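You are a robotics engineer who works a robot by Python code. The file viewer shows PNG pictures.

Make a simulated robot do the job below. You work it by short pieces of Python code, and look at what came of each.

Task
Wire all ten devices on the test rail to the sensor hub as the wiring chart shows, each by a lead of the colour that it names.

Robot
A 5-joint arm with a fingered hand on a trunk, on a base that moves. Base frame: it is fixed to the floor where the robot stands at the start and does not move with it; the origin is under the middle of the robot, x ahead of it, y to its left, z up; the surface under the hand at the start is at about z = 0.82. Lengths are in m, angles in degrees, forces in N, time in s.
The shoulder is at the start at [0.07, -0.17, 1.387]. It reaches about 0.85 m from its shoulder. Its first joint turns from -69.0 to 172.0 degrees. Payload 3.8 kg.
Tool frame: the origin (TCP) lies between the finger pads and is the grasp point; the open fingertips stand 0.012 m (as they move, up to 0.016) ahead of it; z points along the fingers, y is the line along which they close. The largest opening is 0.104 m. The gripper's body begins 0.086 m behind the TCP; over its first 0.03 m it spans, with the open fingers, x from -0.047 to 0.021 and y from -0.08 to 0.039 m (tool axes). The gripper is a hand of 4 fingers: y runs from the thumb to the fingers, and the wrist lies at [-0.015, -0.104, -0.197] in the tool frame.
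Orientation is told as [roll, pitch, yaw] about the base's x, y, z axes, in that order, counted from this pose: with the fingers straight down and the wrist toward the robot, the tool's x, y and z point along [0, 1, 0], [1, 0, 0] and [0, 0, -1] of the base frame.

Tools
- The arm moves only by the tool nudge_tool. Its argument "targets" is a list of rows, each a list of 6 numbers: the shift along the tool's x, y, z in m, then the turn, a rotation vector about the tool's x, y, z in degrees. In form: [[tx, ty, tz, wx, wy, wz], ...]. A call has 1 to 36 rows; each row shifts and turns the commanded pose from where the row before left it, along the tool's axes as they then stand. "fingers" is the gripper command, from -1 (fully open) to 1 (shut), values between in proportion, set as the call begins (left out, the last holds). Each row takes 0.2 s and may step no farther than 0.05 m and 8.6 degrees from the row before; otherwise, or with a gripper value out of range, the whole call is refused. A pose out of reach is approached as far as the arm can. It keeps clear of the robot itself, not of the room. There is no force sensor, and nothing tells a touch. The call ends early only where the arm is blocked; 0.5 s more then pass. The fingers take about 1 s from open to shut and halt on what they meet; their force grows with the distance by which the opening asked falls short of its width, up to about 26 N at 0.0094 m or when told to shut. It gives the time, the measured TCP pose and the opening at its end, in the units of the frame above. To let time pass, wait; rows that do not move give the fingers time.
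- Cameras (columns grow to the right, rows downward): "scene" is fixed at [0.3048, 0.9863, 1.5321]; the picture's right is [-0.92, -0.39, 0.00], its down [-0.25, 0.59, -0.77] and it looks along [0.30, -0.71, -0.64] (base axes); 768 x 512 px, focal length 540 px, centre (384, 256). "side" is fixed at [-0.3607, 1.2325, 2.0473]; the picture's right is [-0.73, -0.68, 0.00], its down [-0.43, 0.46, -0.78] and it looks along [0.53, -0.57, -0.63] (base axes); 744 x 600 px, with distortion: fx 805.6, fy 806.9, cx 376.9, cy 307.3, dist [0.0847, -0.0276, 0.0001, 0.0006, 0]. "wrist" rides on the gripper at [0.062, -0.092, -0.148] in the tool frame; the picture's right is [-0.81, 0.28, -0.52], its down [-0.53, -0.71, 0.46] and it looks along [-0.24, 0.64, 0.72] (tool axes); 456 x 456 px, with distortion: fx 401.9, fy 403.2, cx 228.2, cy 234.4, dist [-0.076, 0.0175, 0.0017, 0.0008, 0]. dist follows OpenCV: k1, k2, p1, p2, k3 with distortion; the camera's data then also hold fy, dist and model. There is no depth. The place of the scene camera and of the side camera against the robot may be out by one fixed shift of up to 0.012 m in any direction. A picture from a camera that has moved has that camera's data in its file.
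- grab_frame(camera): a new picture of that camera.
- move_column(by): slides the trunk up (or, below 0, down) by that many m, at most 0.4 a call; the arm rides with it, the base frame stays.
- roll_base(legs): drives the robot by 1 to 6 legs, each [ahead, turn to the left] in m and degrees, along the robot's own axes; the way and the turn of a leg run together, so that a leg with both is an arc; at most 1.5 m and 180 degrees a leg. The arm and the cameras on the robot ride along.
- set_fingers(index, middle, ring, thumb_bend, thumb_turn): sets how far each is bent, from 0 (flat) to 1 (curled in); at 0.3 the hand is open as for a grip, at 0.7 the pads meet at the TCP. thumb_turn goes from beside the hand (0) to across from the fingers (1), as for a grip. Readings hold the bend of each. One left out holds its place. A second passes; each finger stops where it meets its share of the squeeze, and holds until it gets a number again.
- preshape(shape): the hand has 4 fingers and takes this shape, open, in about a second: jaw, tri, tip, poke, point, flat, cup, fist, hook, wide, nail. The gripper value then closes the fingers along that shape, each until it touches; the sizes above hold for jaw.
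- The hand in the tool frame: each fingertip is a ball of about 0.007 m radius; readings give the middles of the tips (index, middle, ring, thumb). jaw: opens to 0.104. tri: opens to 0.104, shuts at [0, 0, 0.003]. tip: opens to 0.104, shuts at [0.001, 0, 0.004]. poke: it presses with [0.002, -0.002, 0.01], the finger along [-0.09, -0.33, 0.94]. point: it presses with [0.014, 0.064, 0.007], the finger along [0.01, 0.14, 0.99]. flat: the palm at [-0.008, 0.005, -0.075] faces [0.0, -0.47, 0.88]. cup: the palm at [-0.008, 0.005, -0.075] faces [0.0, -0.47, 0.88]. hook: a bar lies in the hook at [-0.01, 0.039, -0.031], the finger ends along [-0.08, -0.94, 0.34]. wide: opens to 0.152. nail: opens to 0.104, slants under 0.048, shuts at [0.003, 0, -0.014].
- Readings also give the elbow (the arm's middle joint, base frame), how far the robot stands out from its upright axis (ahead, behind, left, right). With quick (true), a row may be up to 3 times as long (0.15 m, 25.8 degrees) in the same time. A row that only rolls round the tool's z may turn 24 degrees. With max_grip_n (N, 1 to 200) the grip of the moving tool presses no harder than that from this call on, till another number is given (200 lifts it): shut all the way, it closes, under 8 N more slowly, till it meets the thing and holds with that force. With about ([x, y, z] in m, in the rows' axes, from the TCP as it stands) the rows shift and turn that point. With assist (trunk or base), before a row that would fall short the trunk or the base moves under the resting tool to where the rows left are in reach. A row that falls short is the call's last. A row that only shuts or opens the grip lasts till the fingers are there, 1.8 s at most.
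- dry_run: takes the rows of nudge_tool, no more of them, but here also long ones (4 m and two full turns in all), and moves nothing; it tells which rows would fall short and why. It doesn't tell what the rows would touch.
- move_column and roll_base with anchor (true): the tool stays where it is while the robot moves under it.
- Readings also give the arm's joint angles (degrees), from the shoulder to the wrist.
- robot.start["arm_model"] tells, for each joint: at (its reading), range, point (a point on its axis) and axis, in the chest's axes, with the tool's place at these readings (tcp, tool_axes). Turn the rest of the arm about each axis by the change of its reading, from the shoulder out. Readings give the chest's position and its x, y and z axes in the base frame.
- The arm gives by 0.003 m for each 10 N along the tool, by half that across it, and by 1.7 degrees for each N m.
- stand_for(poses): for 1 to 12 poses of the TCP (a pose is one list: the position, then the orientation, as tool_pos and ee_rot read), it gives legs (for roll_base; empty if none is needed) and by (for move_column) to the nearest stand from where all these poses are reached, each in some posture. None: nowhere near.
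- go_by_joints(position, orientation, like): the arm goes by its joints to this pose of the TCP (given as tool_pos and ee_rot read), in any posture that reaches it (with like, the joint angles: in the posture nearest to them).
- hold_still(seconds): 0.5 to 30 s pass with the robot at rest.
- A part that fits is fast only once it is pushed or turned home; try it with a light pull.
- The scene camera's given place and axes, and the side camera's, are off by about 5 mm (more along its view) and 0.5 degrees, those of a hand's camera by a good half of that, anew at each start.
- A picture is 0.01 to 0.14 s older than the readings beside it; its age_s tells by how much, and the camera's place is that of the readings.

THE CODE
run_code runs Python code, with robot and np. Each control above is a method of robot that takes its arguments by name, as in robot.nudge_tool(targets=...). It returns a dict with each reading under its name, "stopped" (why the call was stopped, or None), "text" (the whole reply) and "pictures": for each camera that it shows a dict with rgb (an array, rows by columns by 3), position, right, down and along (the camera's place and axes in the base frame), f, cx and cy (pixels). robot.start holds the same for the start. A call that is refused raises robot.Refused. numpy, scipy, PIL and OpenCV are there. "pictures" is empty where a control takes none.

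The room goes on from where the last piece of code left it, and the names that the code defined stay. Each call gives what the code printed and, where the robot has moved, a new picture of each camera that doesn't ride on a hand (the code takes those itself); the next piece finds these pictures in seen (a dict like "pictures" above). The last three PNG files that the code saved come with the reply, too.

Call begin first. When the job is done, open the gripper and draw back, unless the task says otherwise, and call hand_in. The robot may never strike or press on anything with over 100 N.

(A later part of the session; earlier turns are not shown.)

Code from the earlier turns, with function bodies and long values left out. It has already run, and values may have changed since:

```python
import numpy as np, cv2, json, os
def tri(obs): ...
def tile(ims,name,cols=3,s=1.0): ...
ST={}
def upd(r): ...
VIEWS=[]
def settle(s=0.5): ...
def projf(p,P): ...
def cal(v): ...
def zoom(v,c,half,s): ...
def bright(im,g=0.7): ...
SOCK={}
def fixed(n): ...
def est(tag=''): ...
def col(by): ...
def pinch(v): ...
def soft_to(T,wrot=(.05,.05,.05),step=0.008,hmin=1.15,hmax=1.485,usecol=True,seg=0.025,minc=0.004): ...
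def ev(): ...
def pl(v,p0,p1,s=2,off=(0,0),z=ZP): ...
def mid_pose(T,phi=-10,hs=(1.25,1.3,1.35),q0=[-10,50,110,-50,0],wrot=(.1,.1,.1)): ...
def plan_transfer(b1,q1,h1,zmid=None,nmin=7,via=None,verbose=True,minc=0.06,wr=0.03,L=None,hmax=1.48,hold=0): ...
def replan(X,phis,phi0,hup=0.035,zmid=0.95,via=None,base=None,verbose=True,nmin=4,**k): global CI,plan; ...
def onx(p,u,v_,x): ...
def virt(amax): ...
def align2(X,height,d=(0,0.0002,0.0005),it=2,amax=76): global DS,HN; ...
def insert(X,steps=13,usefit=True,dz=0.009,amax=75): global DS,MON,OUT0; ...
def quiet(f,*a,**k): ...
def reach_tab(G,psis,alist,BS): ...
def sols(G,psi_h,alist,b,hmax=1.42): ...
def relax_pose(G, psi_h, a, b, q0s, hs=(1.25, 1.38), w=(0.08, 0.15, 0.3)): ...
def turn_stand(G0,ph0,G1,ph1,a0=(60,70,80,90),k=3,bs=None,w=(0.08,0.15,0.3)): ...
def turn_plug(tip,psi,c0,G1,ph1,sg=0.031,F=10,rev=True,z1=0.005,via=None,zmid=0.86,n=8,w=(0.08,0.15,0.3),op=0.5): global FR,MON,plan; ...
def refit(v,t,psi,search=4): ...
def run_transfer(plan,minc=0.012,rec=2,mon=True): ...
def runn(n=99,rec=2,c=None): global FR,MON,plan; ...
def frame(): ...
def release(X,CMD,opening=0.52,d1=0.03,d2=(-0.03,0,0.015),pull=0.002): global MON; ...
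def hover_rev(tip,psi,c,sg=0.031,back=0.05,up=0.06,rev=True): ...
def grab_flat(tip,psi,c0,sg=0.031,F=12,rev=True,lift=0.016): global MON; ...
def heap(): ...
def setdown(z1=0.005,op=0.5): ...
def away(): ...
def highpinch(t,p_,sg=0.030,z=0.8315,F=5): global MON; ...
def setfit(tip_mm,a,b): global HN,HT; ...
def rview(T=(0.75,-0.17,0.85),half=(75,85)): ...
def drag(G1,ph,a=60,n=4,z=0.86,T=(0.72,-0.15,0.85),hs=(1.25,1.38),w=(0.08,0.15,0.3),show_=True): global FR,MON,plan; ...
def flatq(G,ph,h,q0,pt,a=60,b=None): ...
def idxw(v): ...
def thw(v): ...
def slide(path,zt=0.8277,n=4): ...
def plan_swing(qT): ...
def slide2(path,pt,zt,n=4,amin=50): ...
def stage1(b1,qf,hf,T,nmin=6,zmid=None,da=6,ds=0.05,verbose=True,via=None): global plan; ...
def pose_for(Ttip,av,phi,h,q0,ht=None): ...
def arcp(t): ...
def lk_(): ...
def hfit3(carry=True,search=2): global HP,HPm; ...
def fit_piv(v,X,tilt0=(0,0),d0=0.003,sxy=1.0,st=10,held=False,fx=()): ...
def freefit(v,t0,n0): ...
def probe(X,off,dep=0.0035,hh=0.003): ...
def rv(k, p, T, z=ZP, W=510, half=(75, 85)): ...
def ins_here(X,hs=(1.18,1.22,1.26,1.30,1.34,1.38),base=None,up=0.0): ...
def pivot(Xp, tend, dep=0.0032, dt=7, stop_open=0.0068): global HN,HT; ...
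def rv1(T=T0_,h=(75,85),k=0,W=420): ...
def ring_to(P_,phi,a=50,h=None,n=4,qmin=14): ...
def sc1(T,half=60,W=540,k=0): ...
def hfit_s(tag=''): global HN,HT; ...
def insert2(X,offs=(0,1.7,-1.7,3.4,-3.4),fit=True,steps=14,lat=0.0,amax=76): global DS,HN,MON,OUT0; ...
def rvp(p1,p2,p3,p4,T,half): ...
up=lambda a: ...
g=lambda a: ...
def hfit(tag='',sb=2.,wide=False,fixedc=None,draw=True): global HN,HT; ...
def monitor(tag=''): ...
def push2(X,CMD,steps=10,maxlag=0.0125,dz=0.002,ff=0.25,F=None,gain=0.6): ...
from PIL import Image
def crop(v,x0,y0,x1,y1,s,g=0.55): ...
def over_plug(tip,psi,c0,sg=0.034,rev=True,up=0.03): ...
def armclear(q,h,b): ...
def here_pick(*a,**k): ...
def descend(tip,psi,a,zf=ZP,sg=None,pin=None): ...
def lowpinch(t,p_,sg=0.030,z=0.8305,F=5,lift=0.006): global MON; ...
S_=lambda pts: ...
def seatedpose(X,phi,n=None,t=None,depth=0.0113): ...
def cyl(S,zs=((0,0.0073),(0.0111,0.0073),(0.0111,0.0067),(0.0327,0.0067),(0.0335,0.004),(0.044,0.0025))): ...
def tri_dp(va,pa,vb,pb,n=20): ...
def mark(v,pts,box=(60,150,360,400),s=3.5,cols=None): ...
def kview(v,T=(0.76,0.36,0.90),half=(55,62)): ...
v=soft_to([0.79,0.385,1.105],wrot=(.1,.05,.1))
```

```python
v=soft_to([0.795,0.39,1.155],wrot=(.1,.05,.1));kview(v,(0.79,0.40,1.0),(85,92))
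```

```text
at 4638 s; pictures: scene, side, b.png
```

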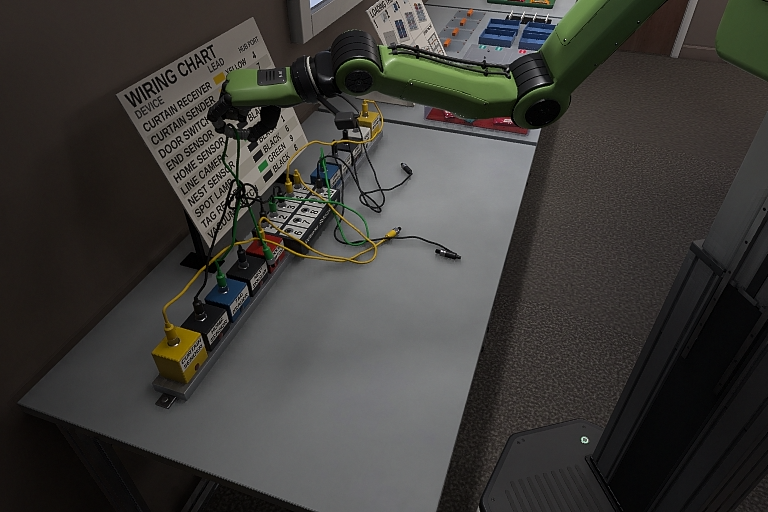

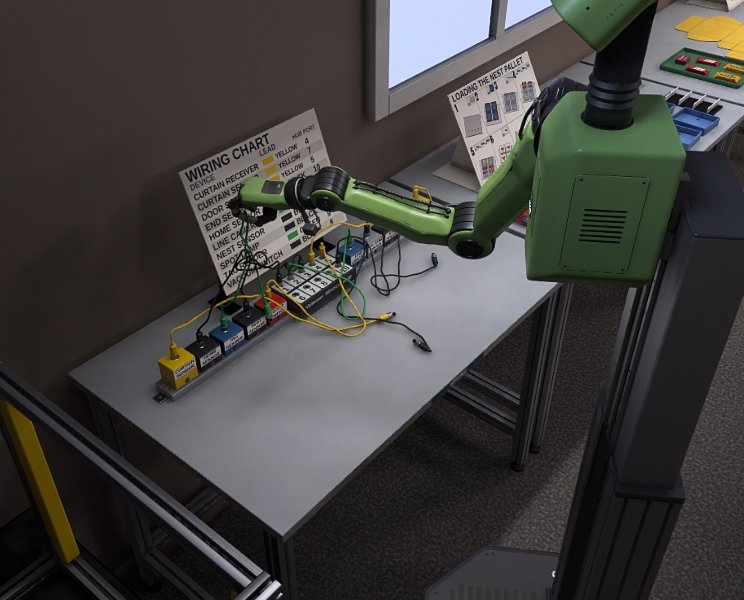

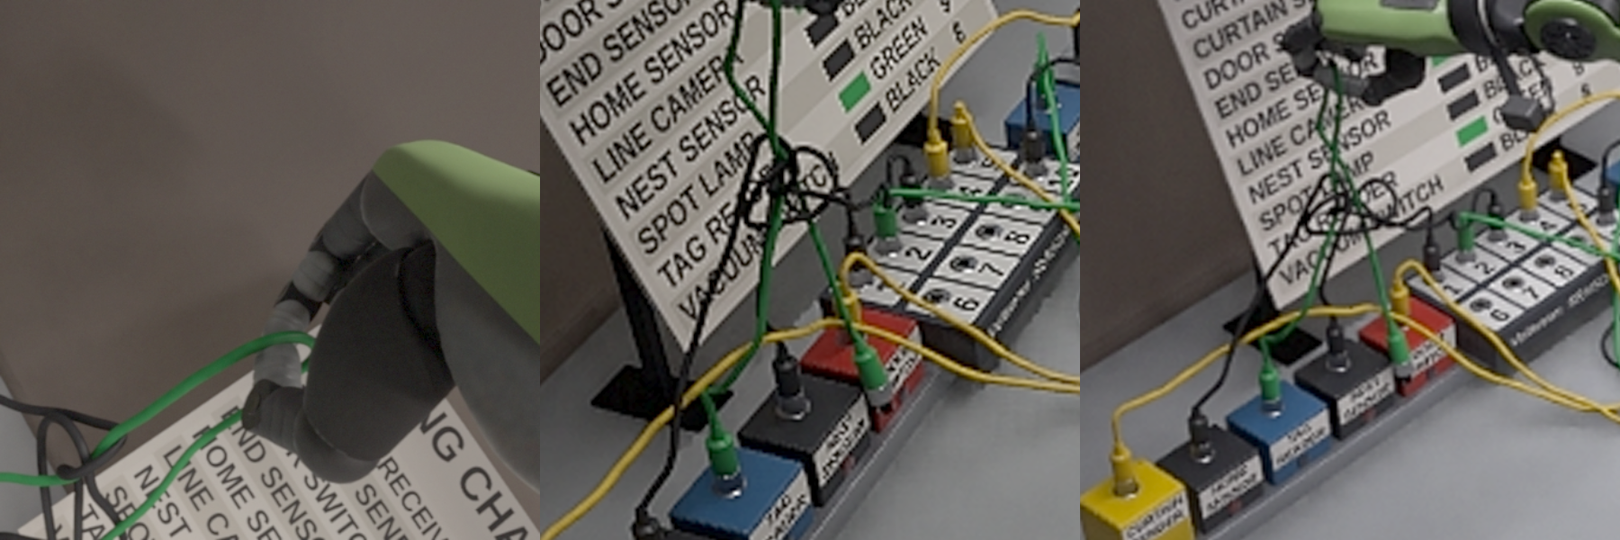

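```python
v=soft_to([0.795,0.395,1.195],wrot=(.1,.05,.1));kview(v,(0.79,0.40,1.02),(75,80));print(ST['q'])
```

```text
[ 21.2  19.6  94.4 -46.7   0.3]
at 4642 s; pictures: scene, side, b.png
```

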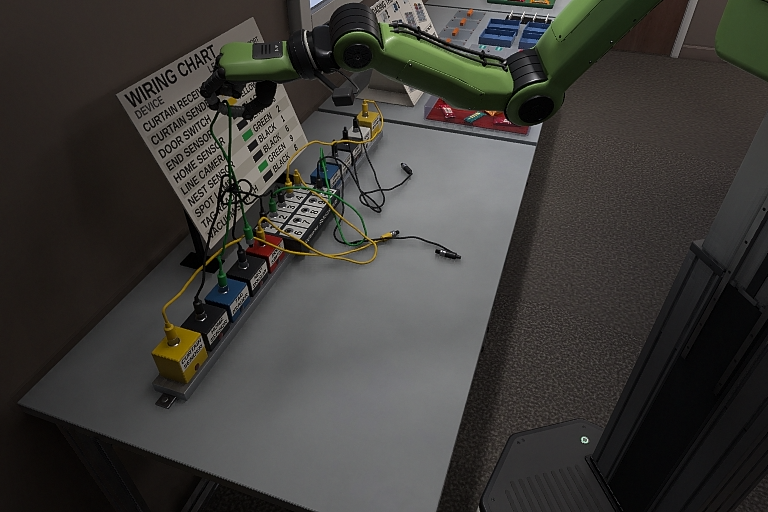

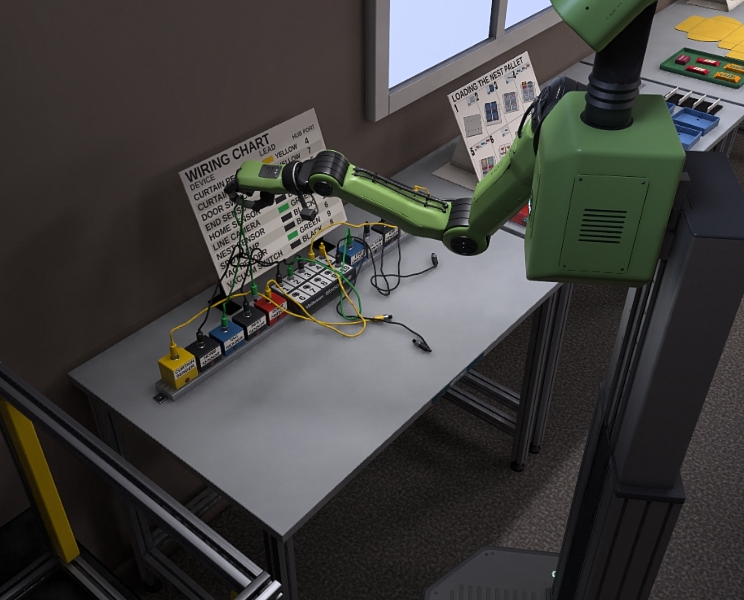

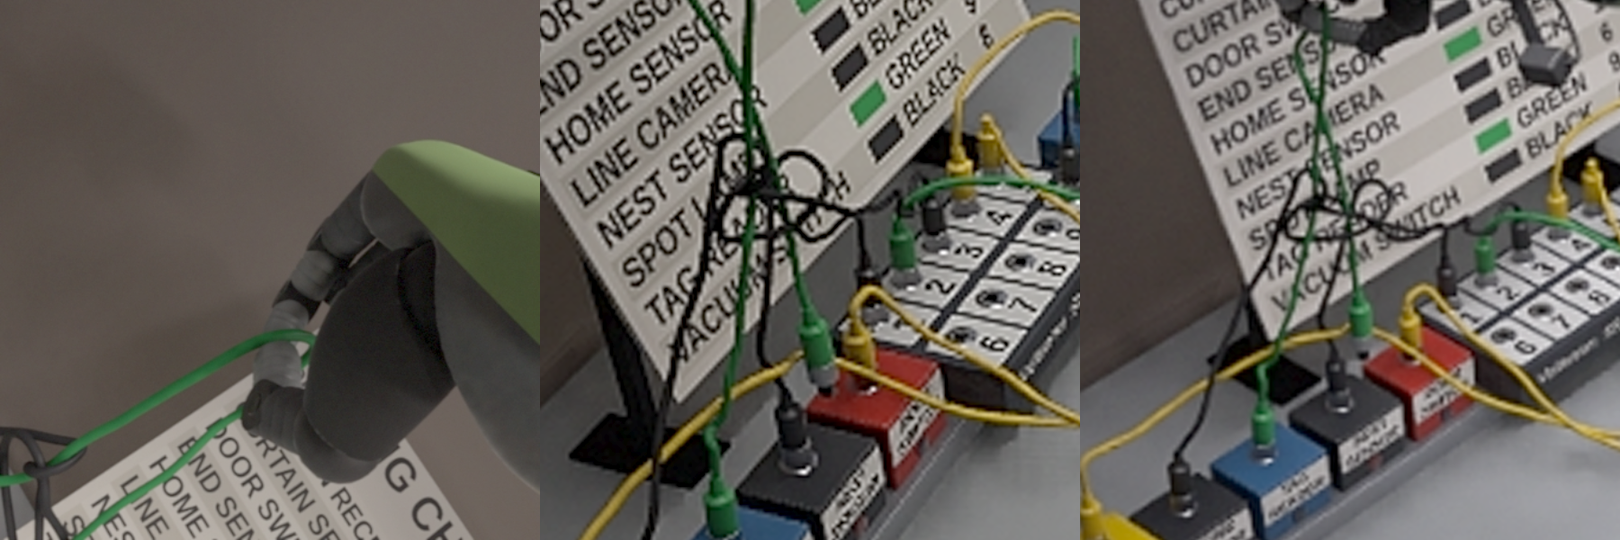

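```python
v=soft_to([0.795,0.397,1.22],wrot=(.1,.05,.1),step=0.004);kview(v,(0.80,0.41,1.01),(75,80))
```

```text
at 4646 s; pictures: scene, side, b.png
```

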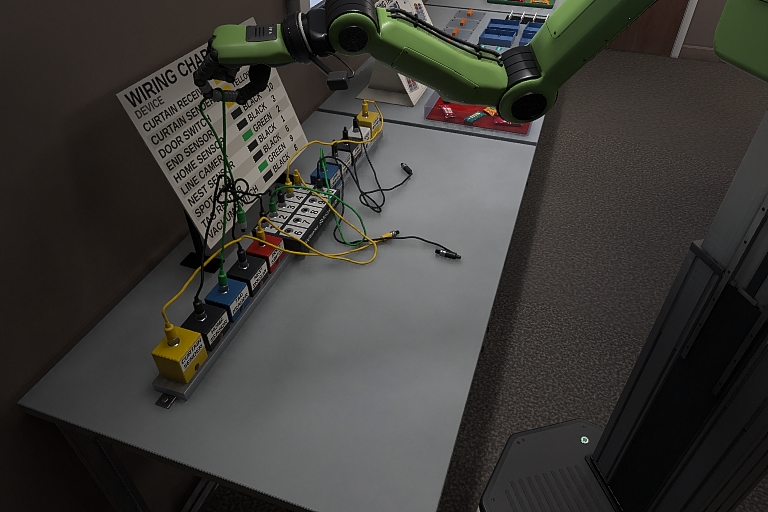

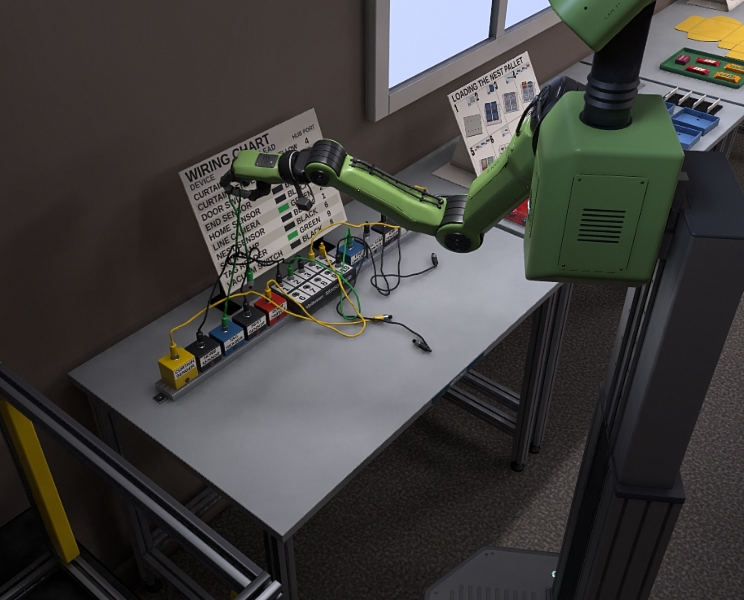

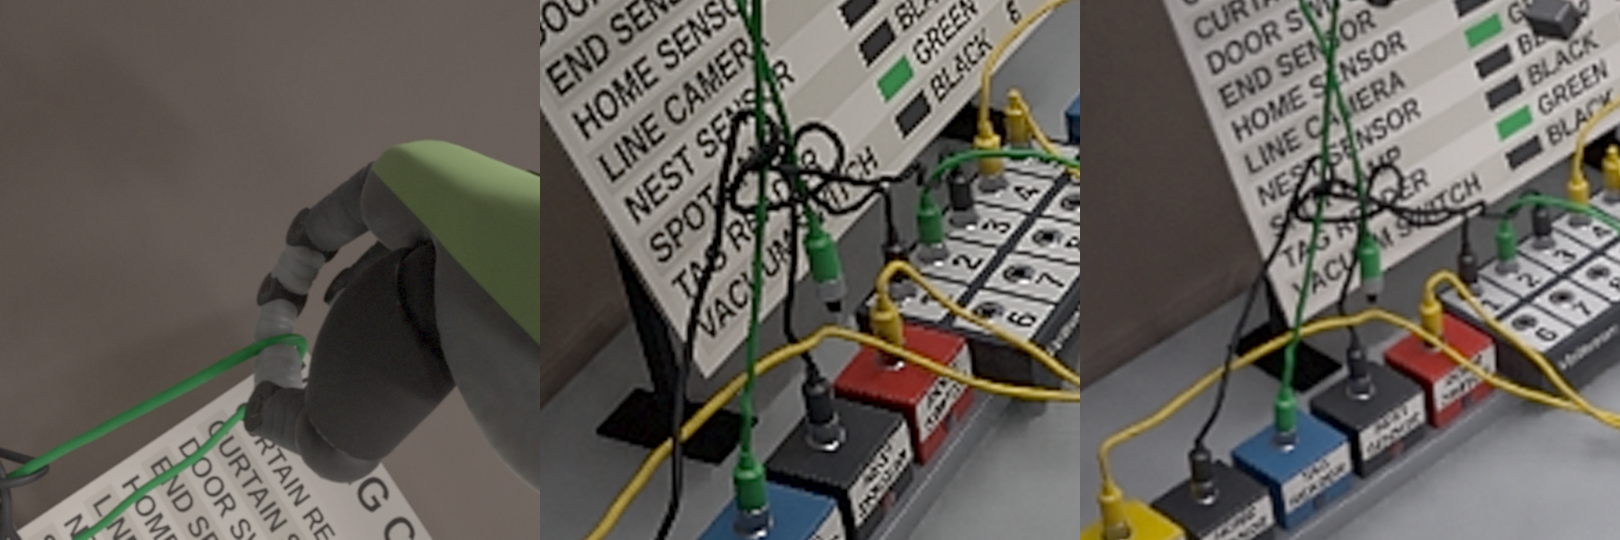

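```python
print(ST['r']['fingertips'],ST['r']['bend'])
ims=[]
for n_c,h_ in (('scene',38),('side',38)):
    c_=fixed(n_c);im=zoom(c_,projf(c_,np.array([0.81,0.40,1.03]))[0],h_,10)[0];ims.append(bright(im,0.6))
Image.fromarray(np.hstack(ims)).save('a.png')
```

```text
[[0.0072, 0.0029, -0.0119], [-0.0076, -0.0021, -0.0589], [-0.0248, -0.0048, -0.0643], [0.002, -0.0079, -0.0133]] [0.76, 1.0, 1.0, 0.51, 1.0]
at 4646 s; pictures: a.png
```

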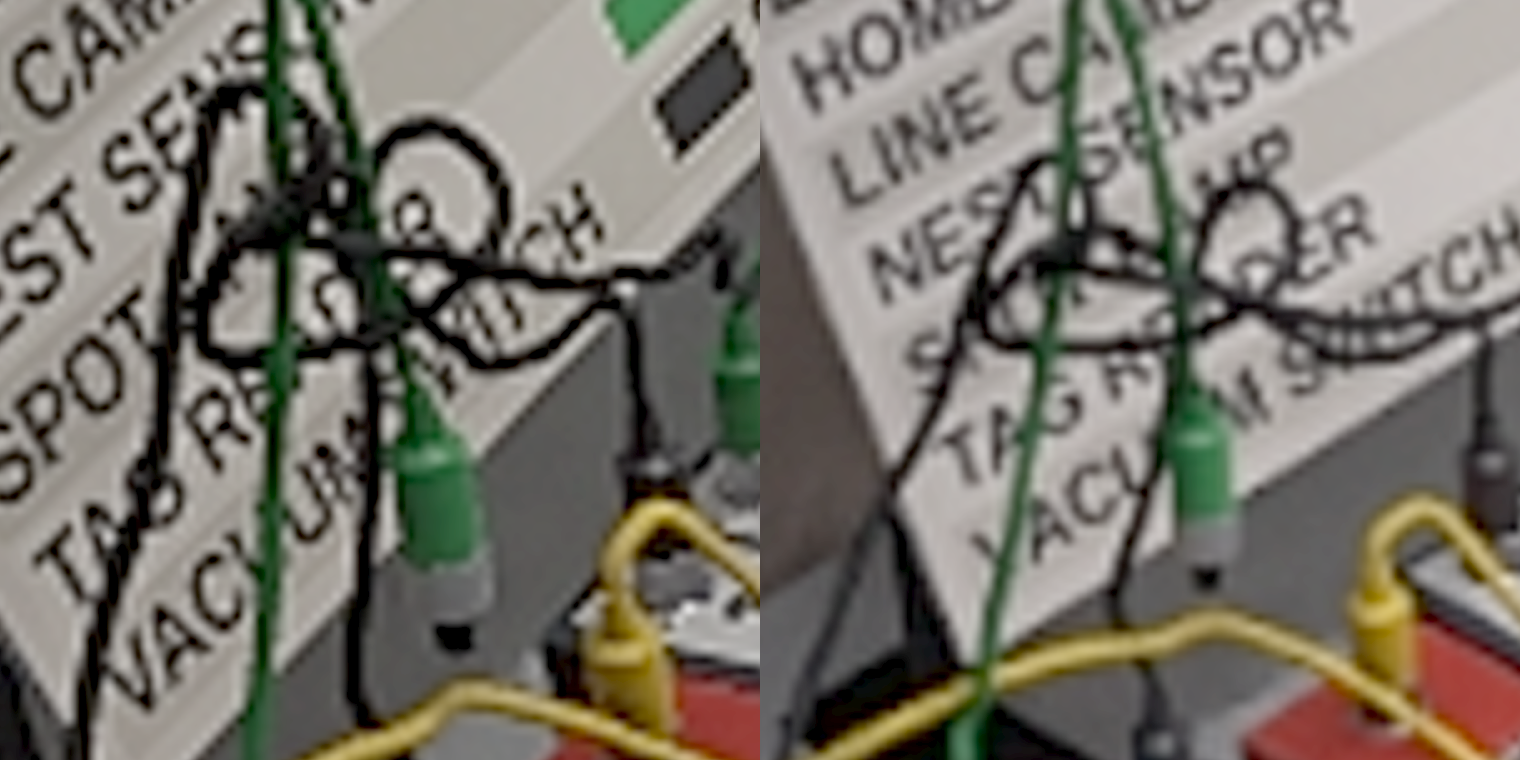

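```python
def zz(T=(0.81,0.40,1.03),h_=38,s=6,tag='side'):
    c_=fixed(tag);return bright(zoom(c_,projf(c_,np.array(T))[0],h_,s)[0],0.6)
ims=[zz(h_=50,s=4)]
for i in range(3):
    upd(robot.hold_still(seconds=4));print(ST['r']['fingertips'][0],ST['r']['fingertips'][3],ST['r']['tool_pos']);ims.append(zz(h_=50,s=4))
Image.fromarray(np.hstack(ims)).save('a.png')
w=[cal(x) for x in VIEWS[-8:]]
for x in w: print(np.round(x['tips'][0],4),np.round(x['tips'][3],4),np.round(x['Pm'],3))
```

```text
[0.0072, 0.0029, -0.0119] [0.0018, -0.0072, -0.0145] [0.8086, 0.3957, 1.2098]
[0.0072, 0.0029, -0.0119] [0.0018, -0.0072, -0.0145] [0.8086, 0.3958, 1.2098]
[0.0072, 0.0029, -0.0119] [0.0018, -0.0072, -0.0145] [0.8085, 0.3958, 1.2098]
[ 0.004   0.0037 -0.0137] [ 0.0027 -0.0074 -0.0148] [0.8  0.37 1.06]
[ 0.004   0.0037 -0.0137] [ 0.0027 -0.0074 -0.0148] [0.802 0.384 1.094]
[ 0.004   0.0037 -0.0137] [ 0.0027 -0.0074 -0.0148] [0.802 0.384 1.094]
[ 0.004   0.0037 -0.0137] [ 0.0027 -0.0074 -0.0148] [0.806 0.39  1.147]
[ 0.004   0.0037 -0.0137] [ 0.0027 -0.0074 -0.0148] [0.806 0.39  1.147]
[ 0.0047  0.0028 -0.0145] [ 0.0027 -0.0074 -0.0148] [0.806 0.393 1.185]
[ 0.0047  0.0028 -0.0145] [ 0.0027 -0.0074 -0.0148] [0.806 0.393 1.185]
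[ 0.0072  0.0029 -0.0119] [ 0.002  -0.0079 -0.0133] [0.809 0.396 1.21 ]
at 4658 s; pictures: scene, side, a.png
```

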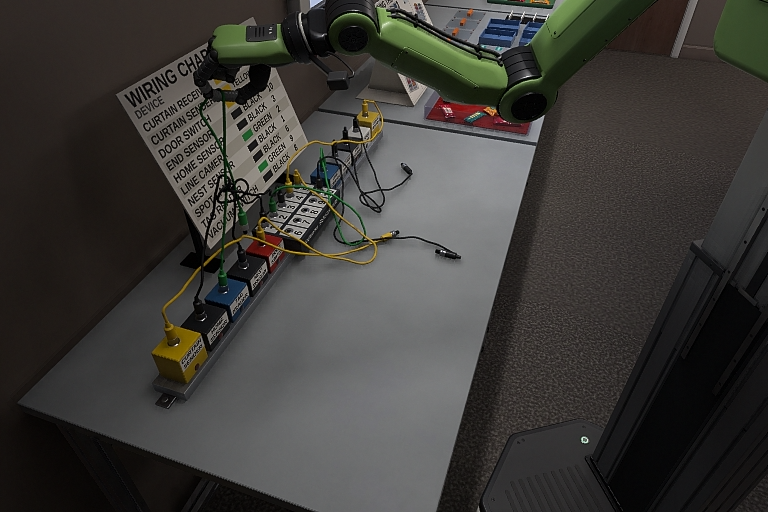

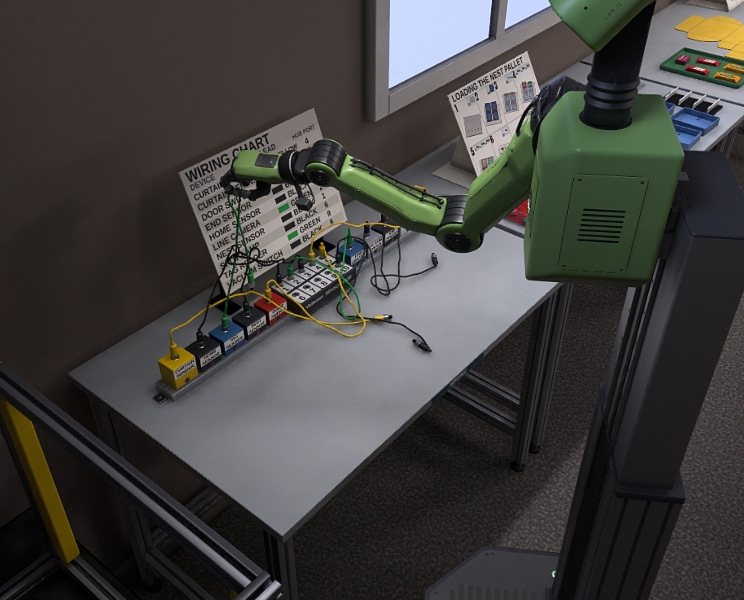

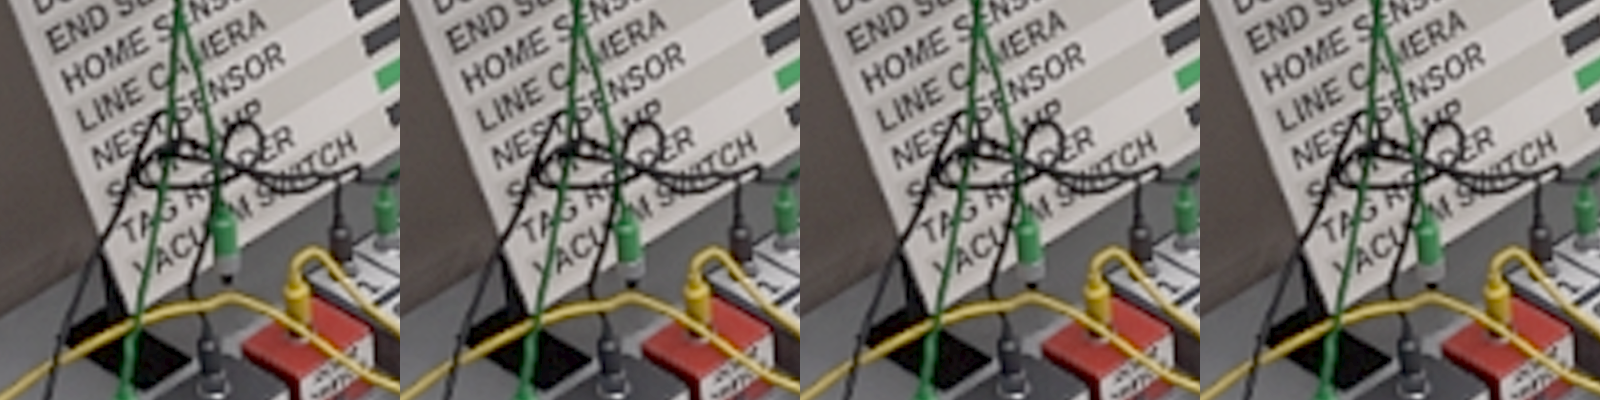

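```python
def sag():
    v=est();return (v['Pm'][2]-ST['h'])*1000,(ST['r']['tool_pos'][2]-ST['r']['chest position'][2])*1000,np.round(ST['q'],1)
print(sag());col(-0.02);settle();print(sag(),ST['r']['fingertips'][0]);col(0.02);settle();print(sag(),ST['r']['fingertips'][0])
kview(est(),(0.80,0.41,1.01),(75,80))
```

```text
(np.float64(-276.493825338338), -276.69999999999993, array([ 23.4,  19.6,  96.2, -50.5,  -0.3]))
(np.float64(-273.74309774555996), -273.1999999999999, array([ 23.3,  19.6,  96.5, -50.7,  -0.2])) [0.0064, 0.0026, -0.0143]
(np.float64(-275.695674058857), -276.4, array([ 23.2,  19.7,  96.3, -50.2,  -0.2])) [0.0069, 0.0017, -0.013]
at 4662 s; pictures: scene, side, b.png
```

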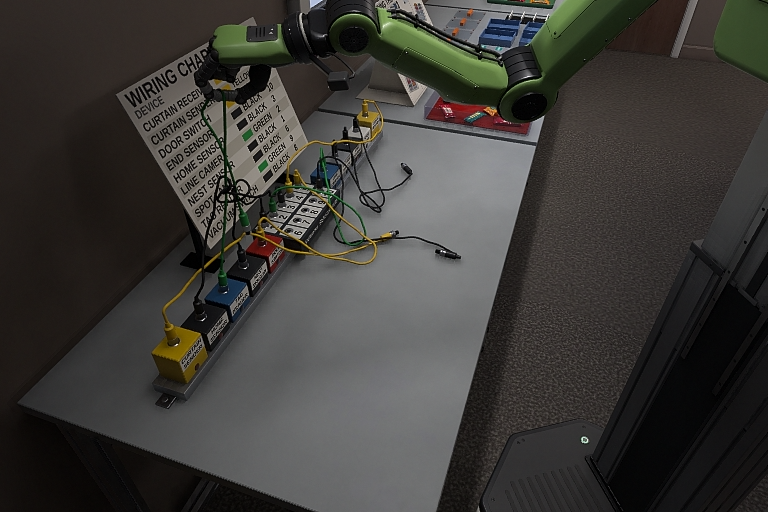

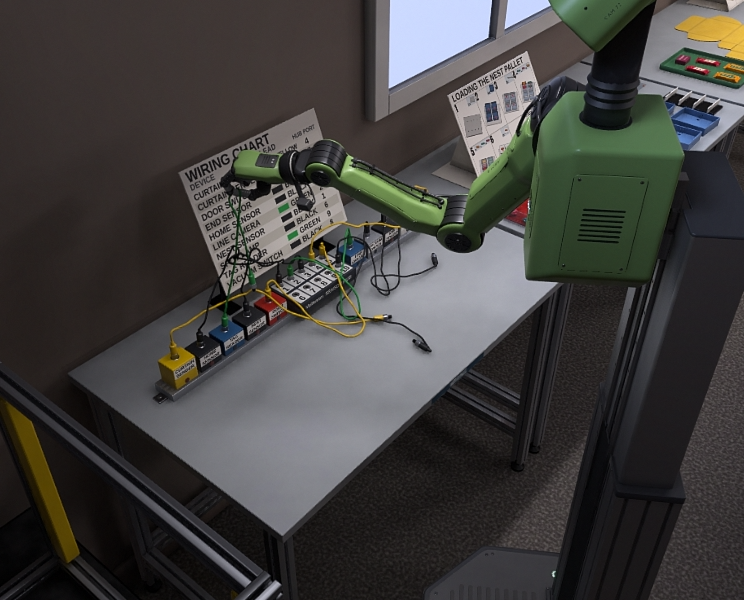

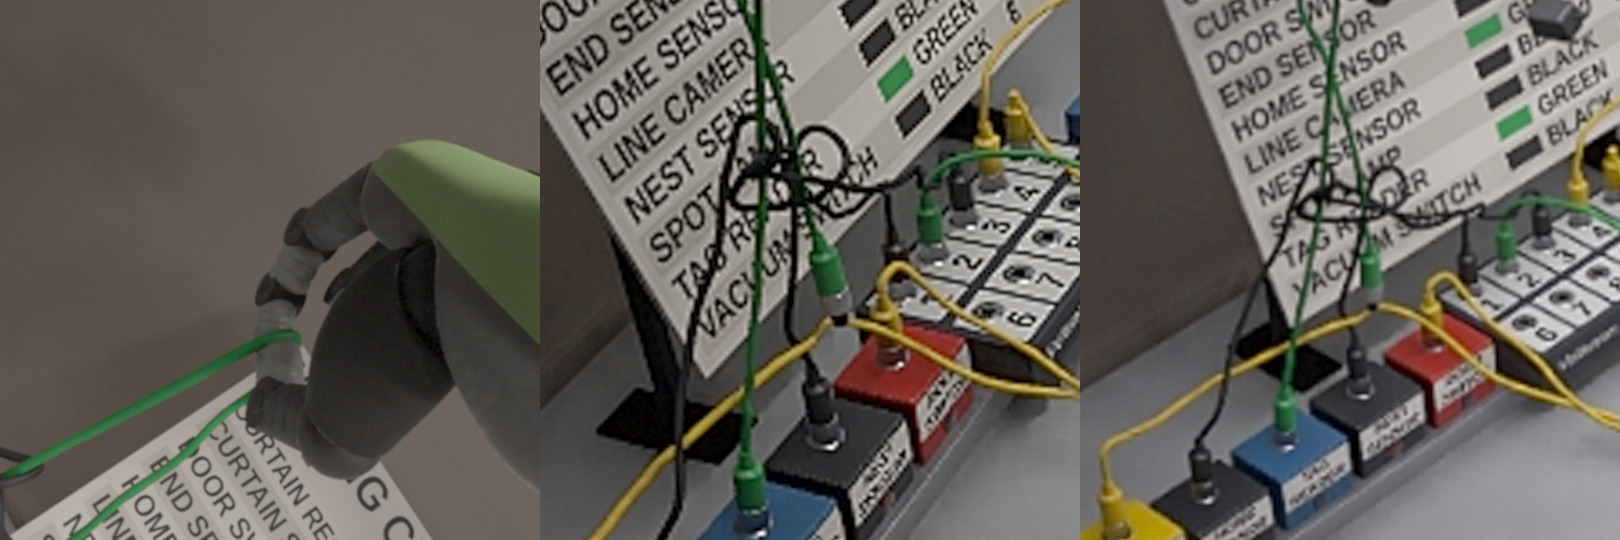

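```python
import inspect
print(sag());col(-0.02);settle();print(sag());v=est();print(pinch(v));kview(v,(0.78,0.38,1.0),(75,85))
```

```text
(np.float64(-275.68570087730745), -276.4, array([ 23.2,  19.7,  96.3, -50.2,  -0.2]))
(np.float64(-274.64133905171997), -274.1, array([ 23.3,  19.5,  96.4, -50.4,  -0.2]))
[0.7954 0.3986 1.1994]
at 4667 s; pictures: scene, side, b.png
```

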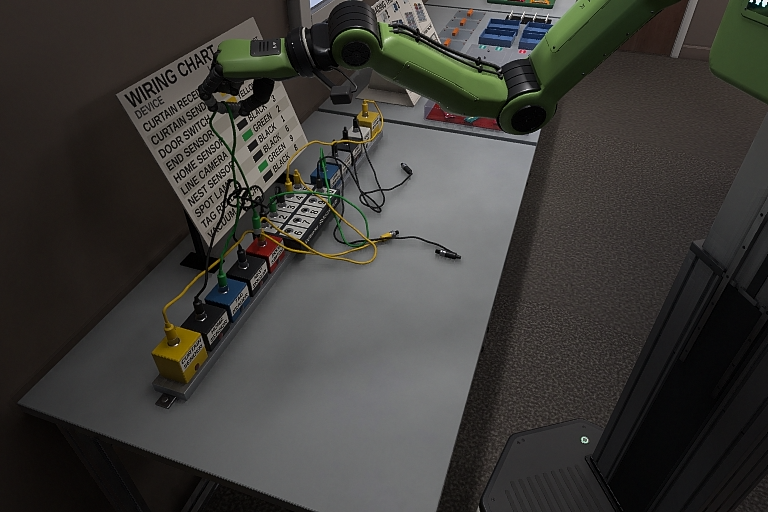

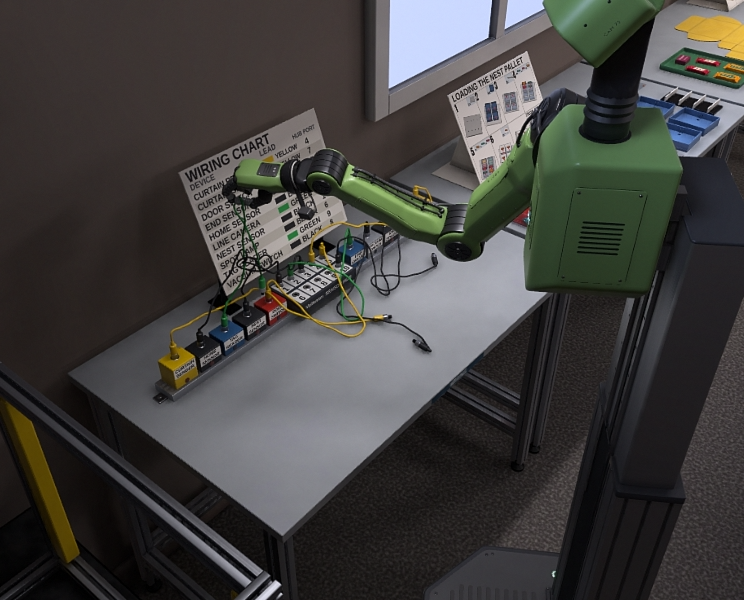

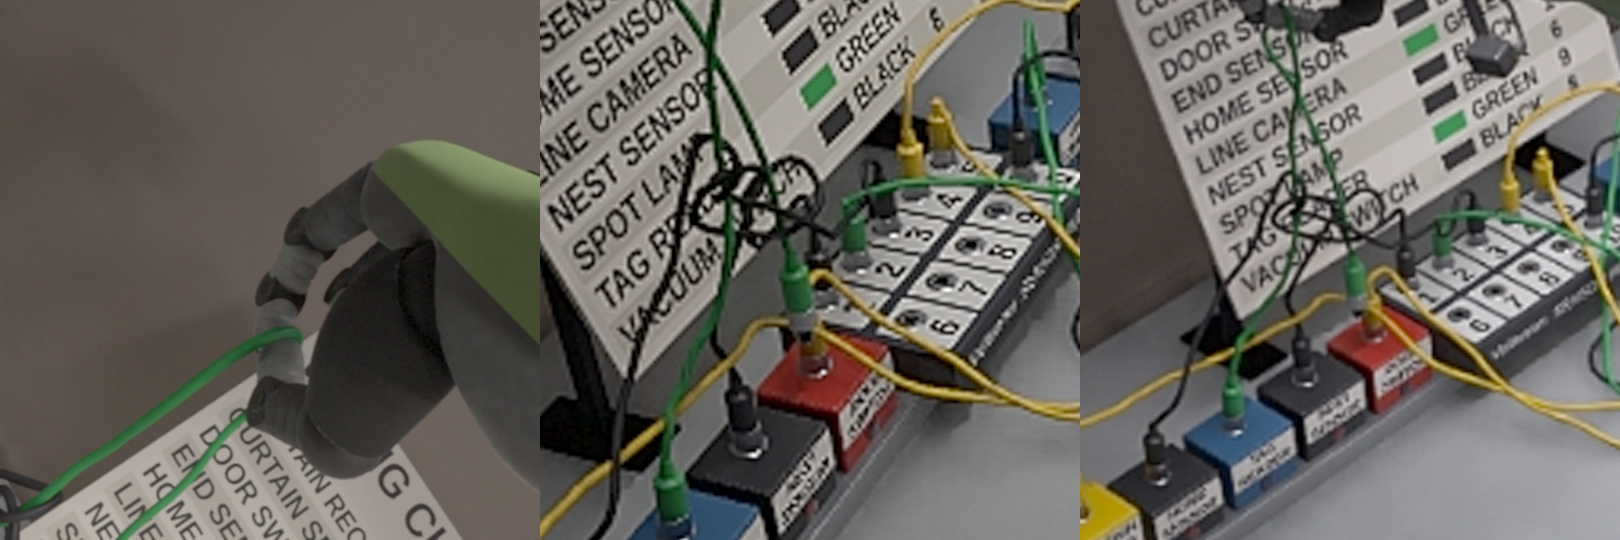

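```python
def multi(tag,n=4):
    cs=[fixed(tag) for _ in range(n)];c=dict(cs[0]);c['rgb']=np.mean([k['rgb'].astype(float) for k in cs],0).astype(np.uint8);return c
cs_=multi('scene');cd_=multi('side')
T=np.array([0.81,0.38,1.0])
tile([bright(zoom(cs_,projf(cs_,T)[0],62,7)[0],0.6),bright(zoom(cd_,projf(cd_,T)[0],62,7)[0],0.6)],'a.png',2,1.0)
print(projf(cs_,T),projf(cd_,T))
```

```text
[[245.3387 212.6724]] [[251.9632 274.3976]]
at 4669 s; pictures: a.png
```

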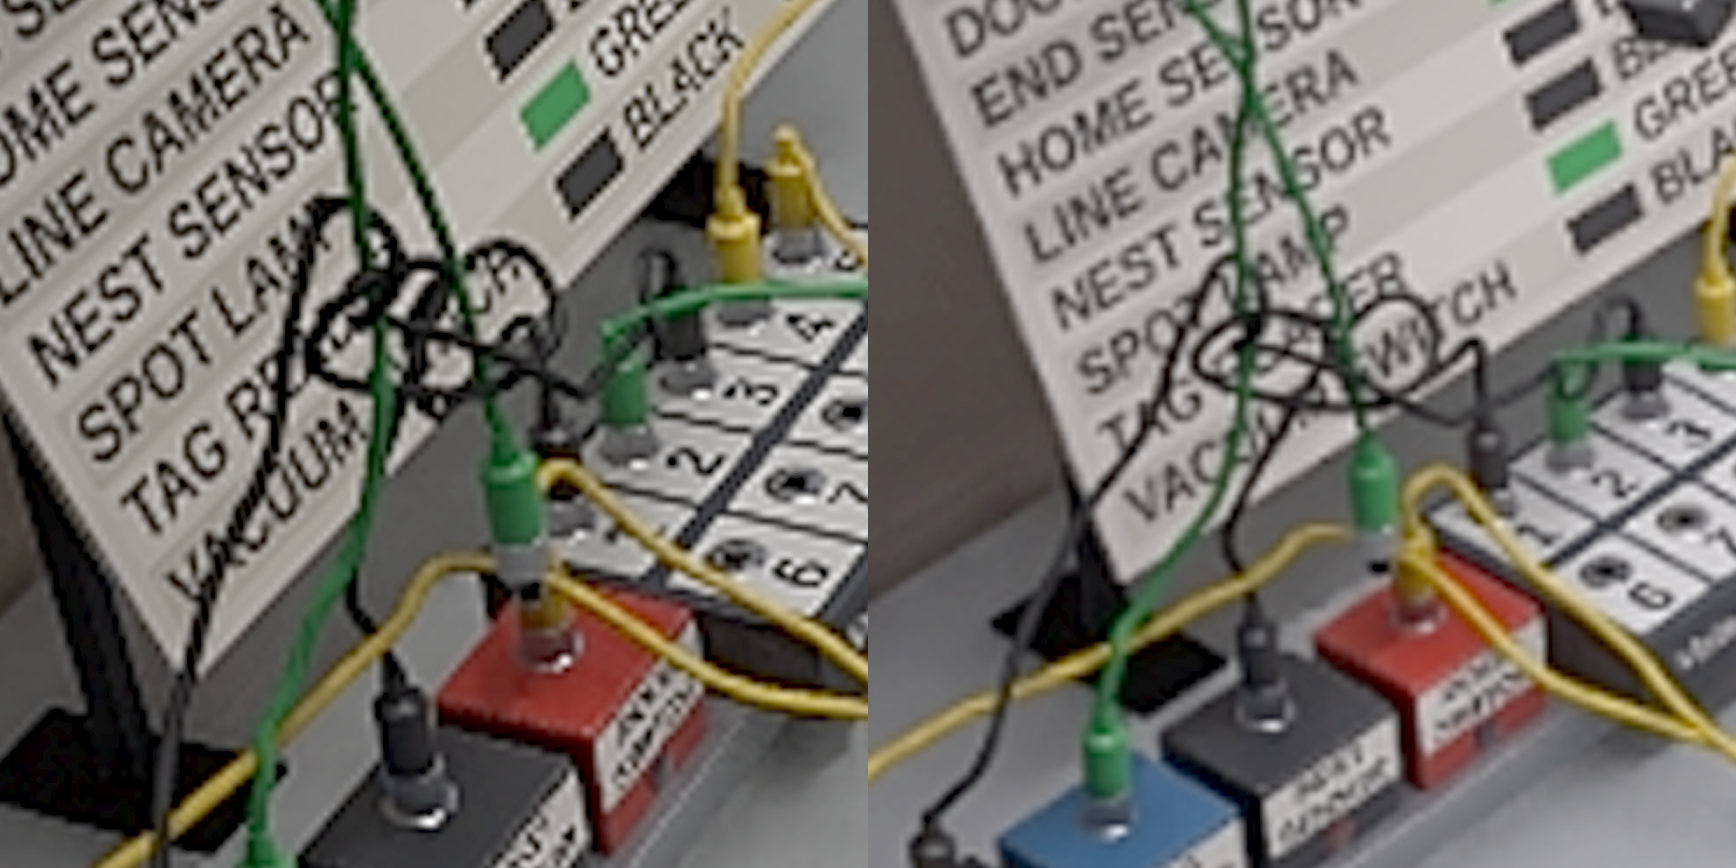

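```python
TT=np.r_[SOCK['tag'][:2],0.93];print(SOCK['tag'])
def arcp(th,r=0.277,xo=-0.03): 
    rr=np.sqrt(r*r-xo*xo);return TT+[xo,rr*np.sin(np.radians(th)),rr*np.cos(np.radians(th))]
IM=[]
for th in (-2,8,18):
    v=soft_to(arcp(th),wrot=(.1,.05,.1));print(th,np.round(pinch(v),3),sag(),ST['h']);IM+=[zz((0.81,0.42,1.03),55,5,'side')]
tile(IM,'a.png',3);kview(v,(0.79,0.42,1.02),(75,75))
```

```text
[0.8244 0.4603 0.885 ]
-2 [0.794 0.45  1.204] (np.float64(-270.4948448923881), -270.79999999999995, array([ 28.4,  13.4,  91.3, -49.9,  -3.7])) 1.4656
8 [0.794 0.499 1.203] (np.float64(-271.6557075175807), -271.50000000000006, array([ 33.1,   8.4,  84.4, -48. ,  -5.8])) 1.4656
18 [0.794 0.545 1.193] (np.float64(-273.267510021197), -273.0999999999999, array([ 37.7,   4.4,  76.5, -44.8,  -6.9])) 1.4562
at 4682 s; pictures: scene, side, a.png, b.png
```

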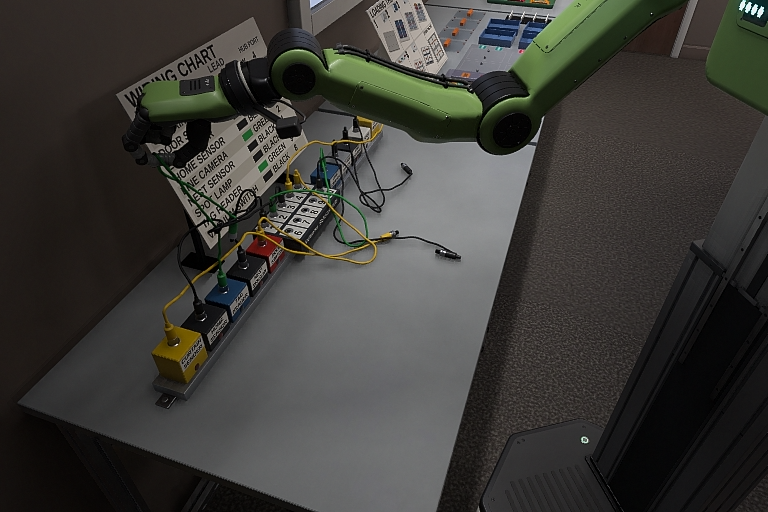

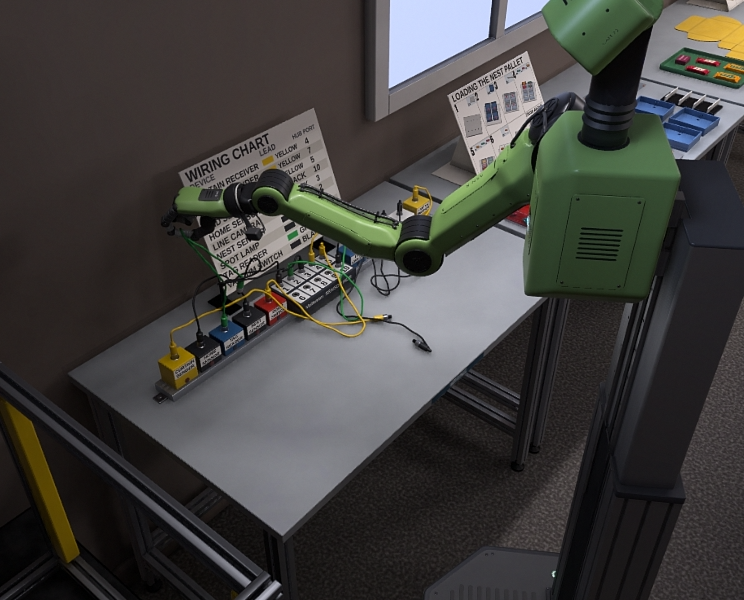

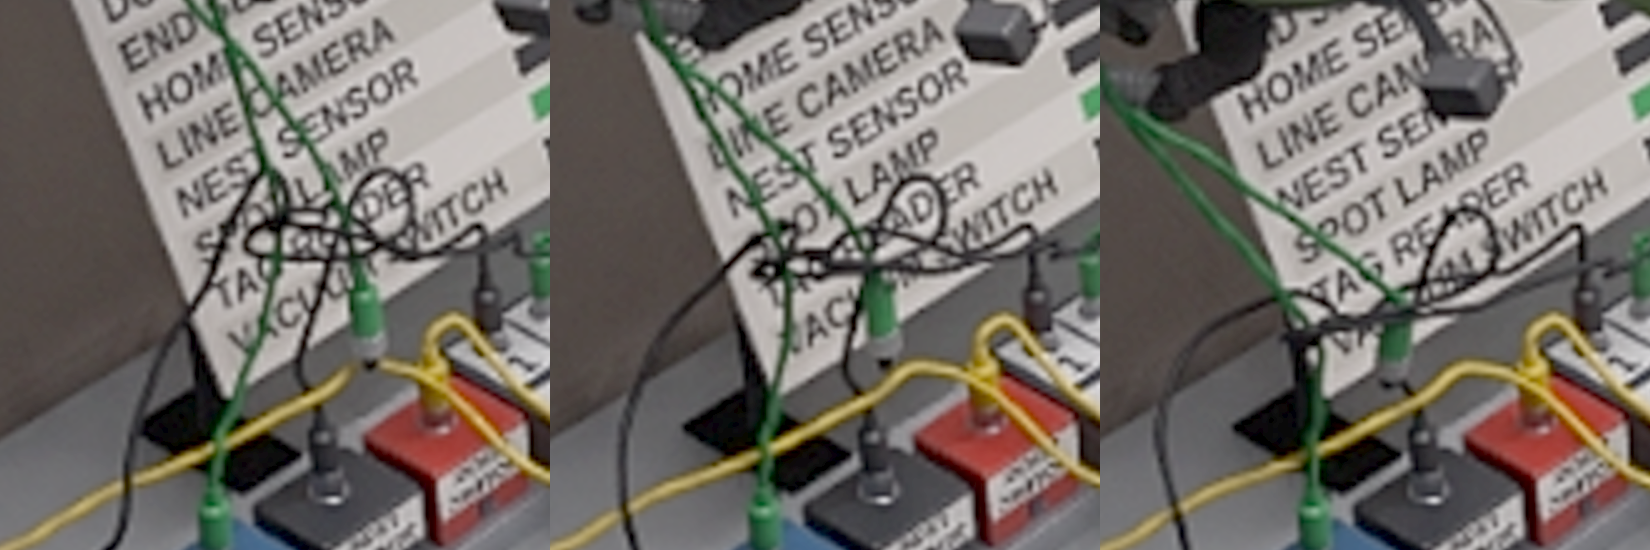

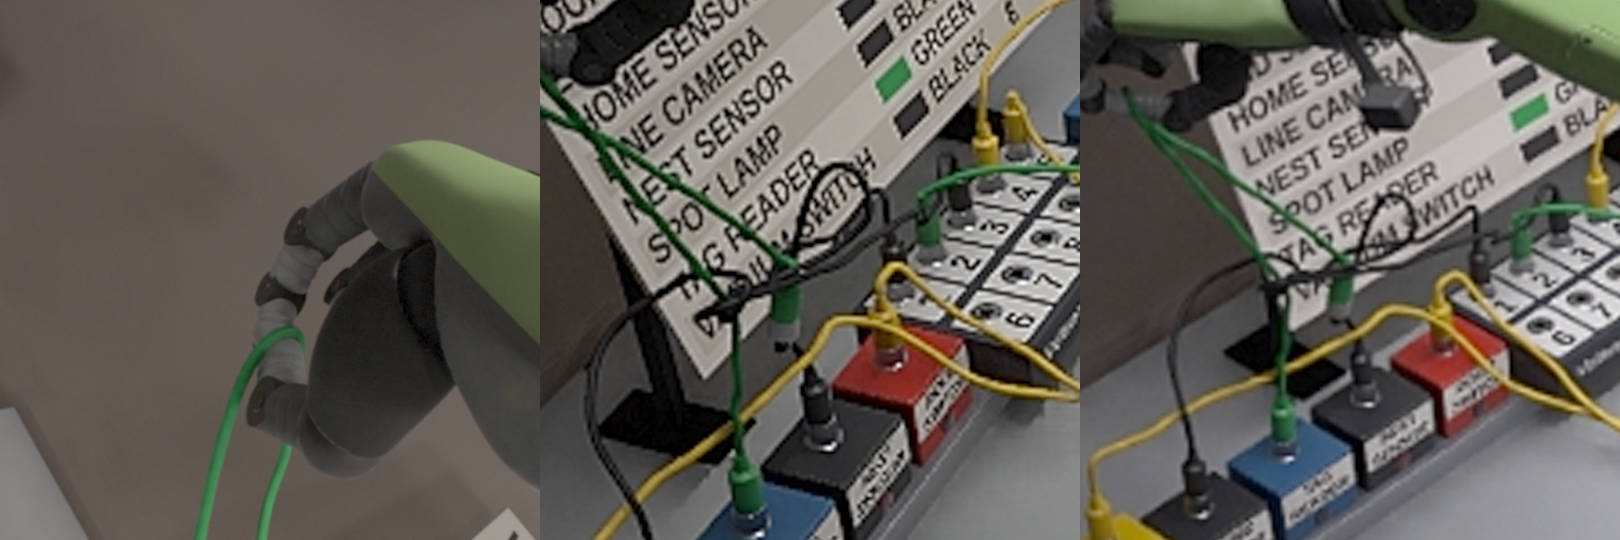

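```python
def z2(T,h_=50,s=8,name='a.png'):
    global cs_,cd_
    cs_=multi('scene',3);cd_=multi('side',3);T=np.array(T)
    tile([bright(zoom(cs_,projf(cs_,T)[0],h_,s)[0],0.6),bright(zoom(cd_,projf(cd_,T)[0],h_,s)[0],0.6)],name,2,1.0)
    print('org',projf(cs_,T)[0]-h_,projf(cd_,T)[0]-h_);return projf(cs_,T)[0]-h_,projf(cd_,T)[0]-h_
O=z2((0.81,0.39,0.99),54,8)
```

```text
org [188.9656 166.6562] [194.833  226.0807]
at 4682 s; pictures: a.png
```

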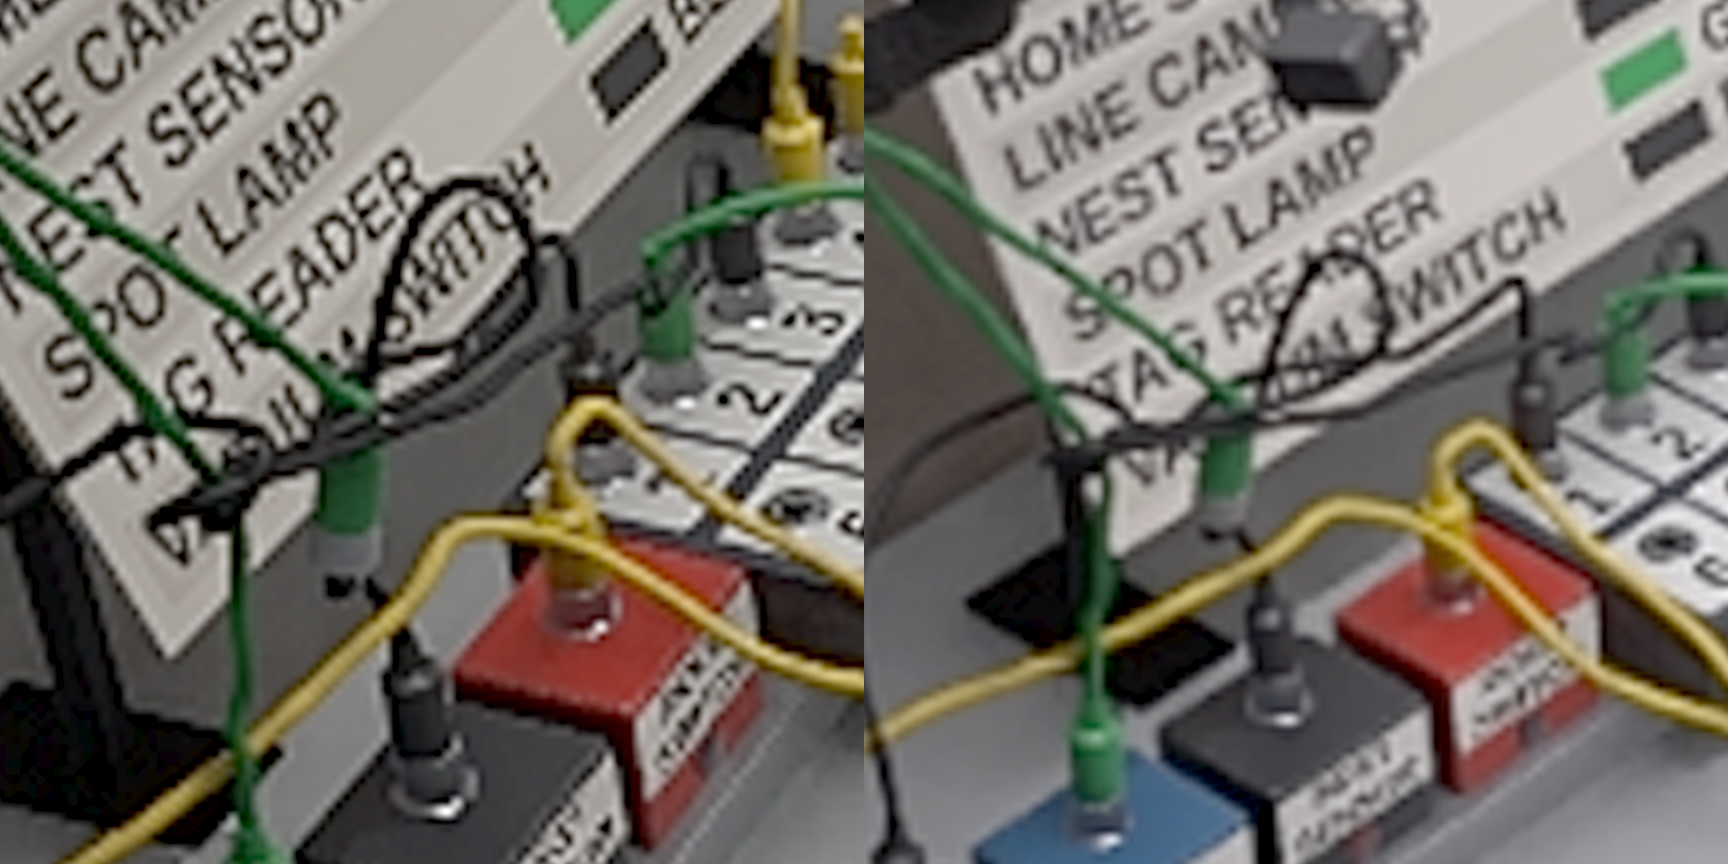

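```python
def t2(a,b,s=8,w=864):
    r=tri([(cs_,*(np.array(a)/s+O[0])),(cd_,*((np.array(b)-[w,0])/s+O[1]))]);return np.round(r[0],3),np.round(np.array(r[1])*1000,1)
print('knot',t2((235,480),(1090,455)));print('tip',t2((340,590),(1213,533)));print('boot',t2((358,400),(1232,398)));print('tagtop',t2((243,820),(1098,700)))
print('loop',t2((470,185),(1335,255)))
```

```text
knot (array([0.791, 0.469, 1.036]), array([1.1, 1.1]))
tip (array([0.828, 0.408, 0.956]), array([0.3, 0.3]))
boot (array([0.812, 0.408, 1.01 ]), array([0.1, 0.1]))
tagtop (array([0.828, 0.453, 0.924]), array([0.9, 0.9]))
loop (array([0.794, 0.382, 1.052]), array([0.5, 0.5]))
at 4682 s; pictures: none, as the robot has not moved
```

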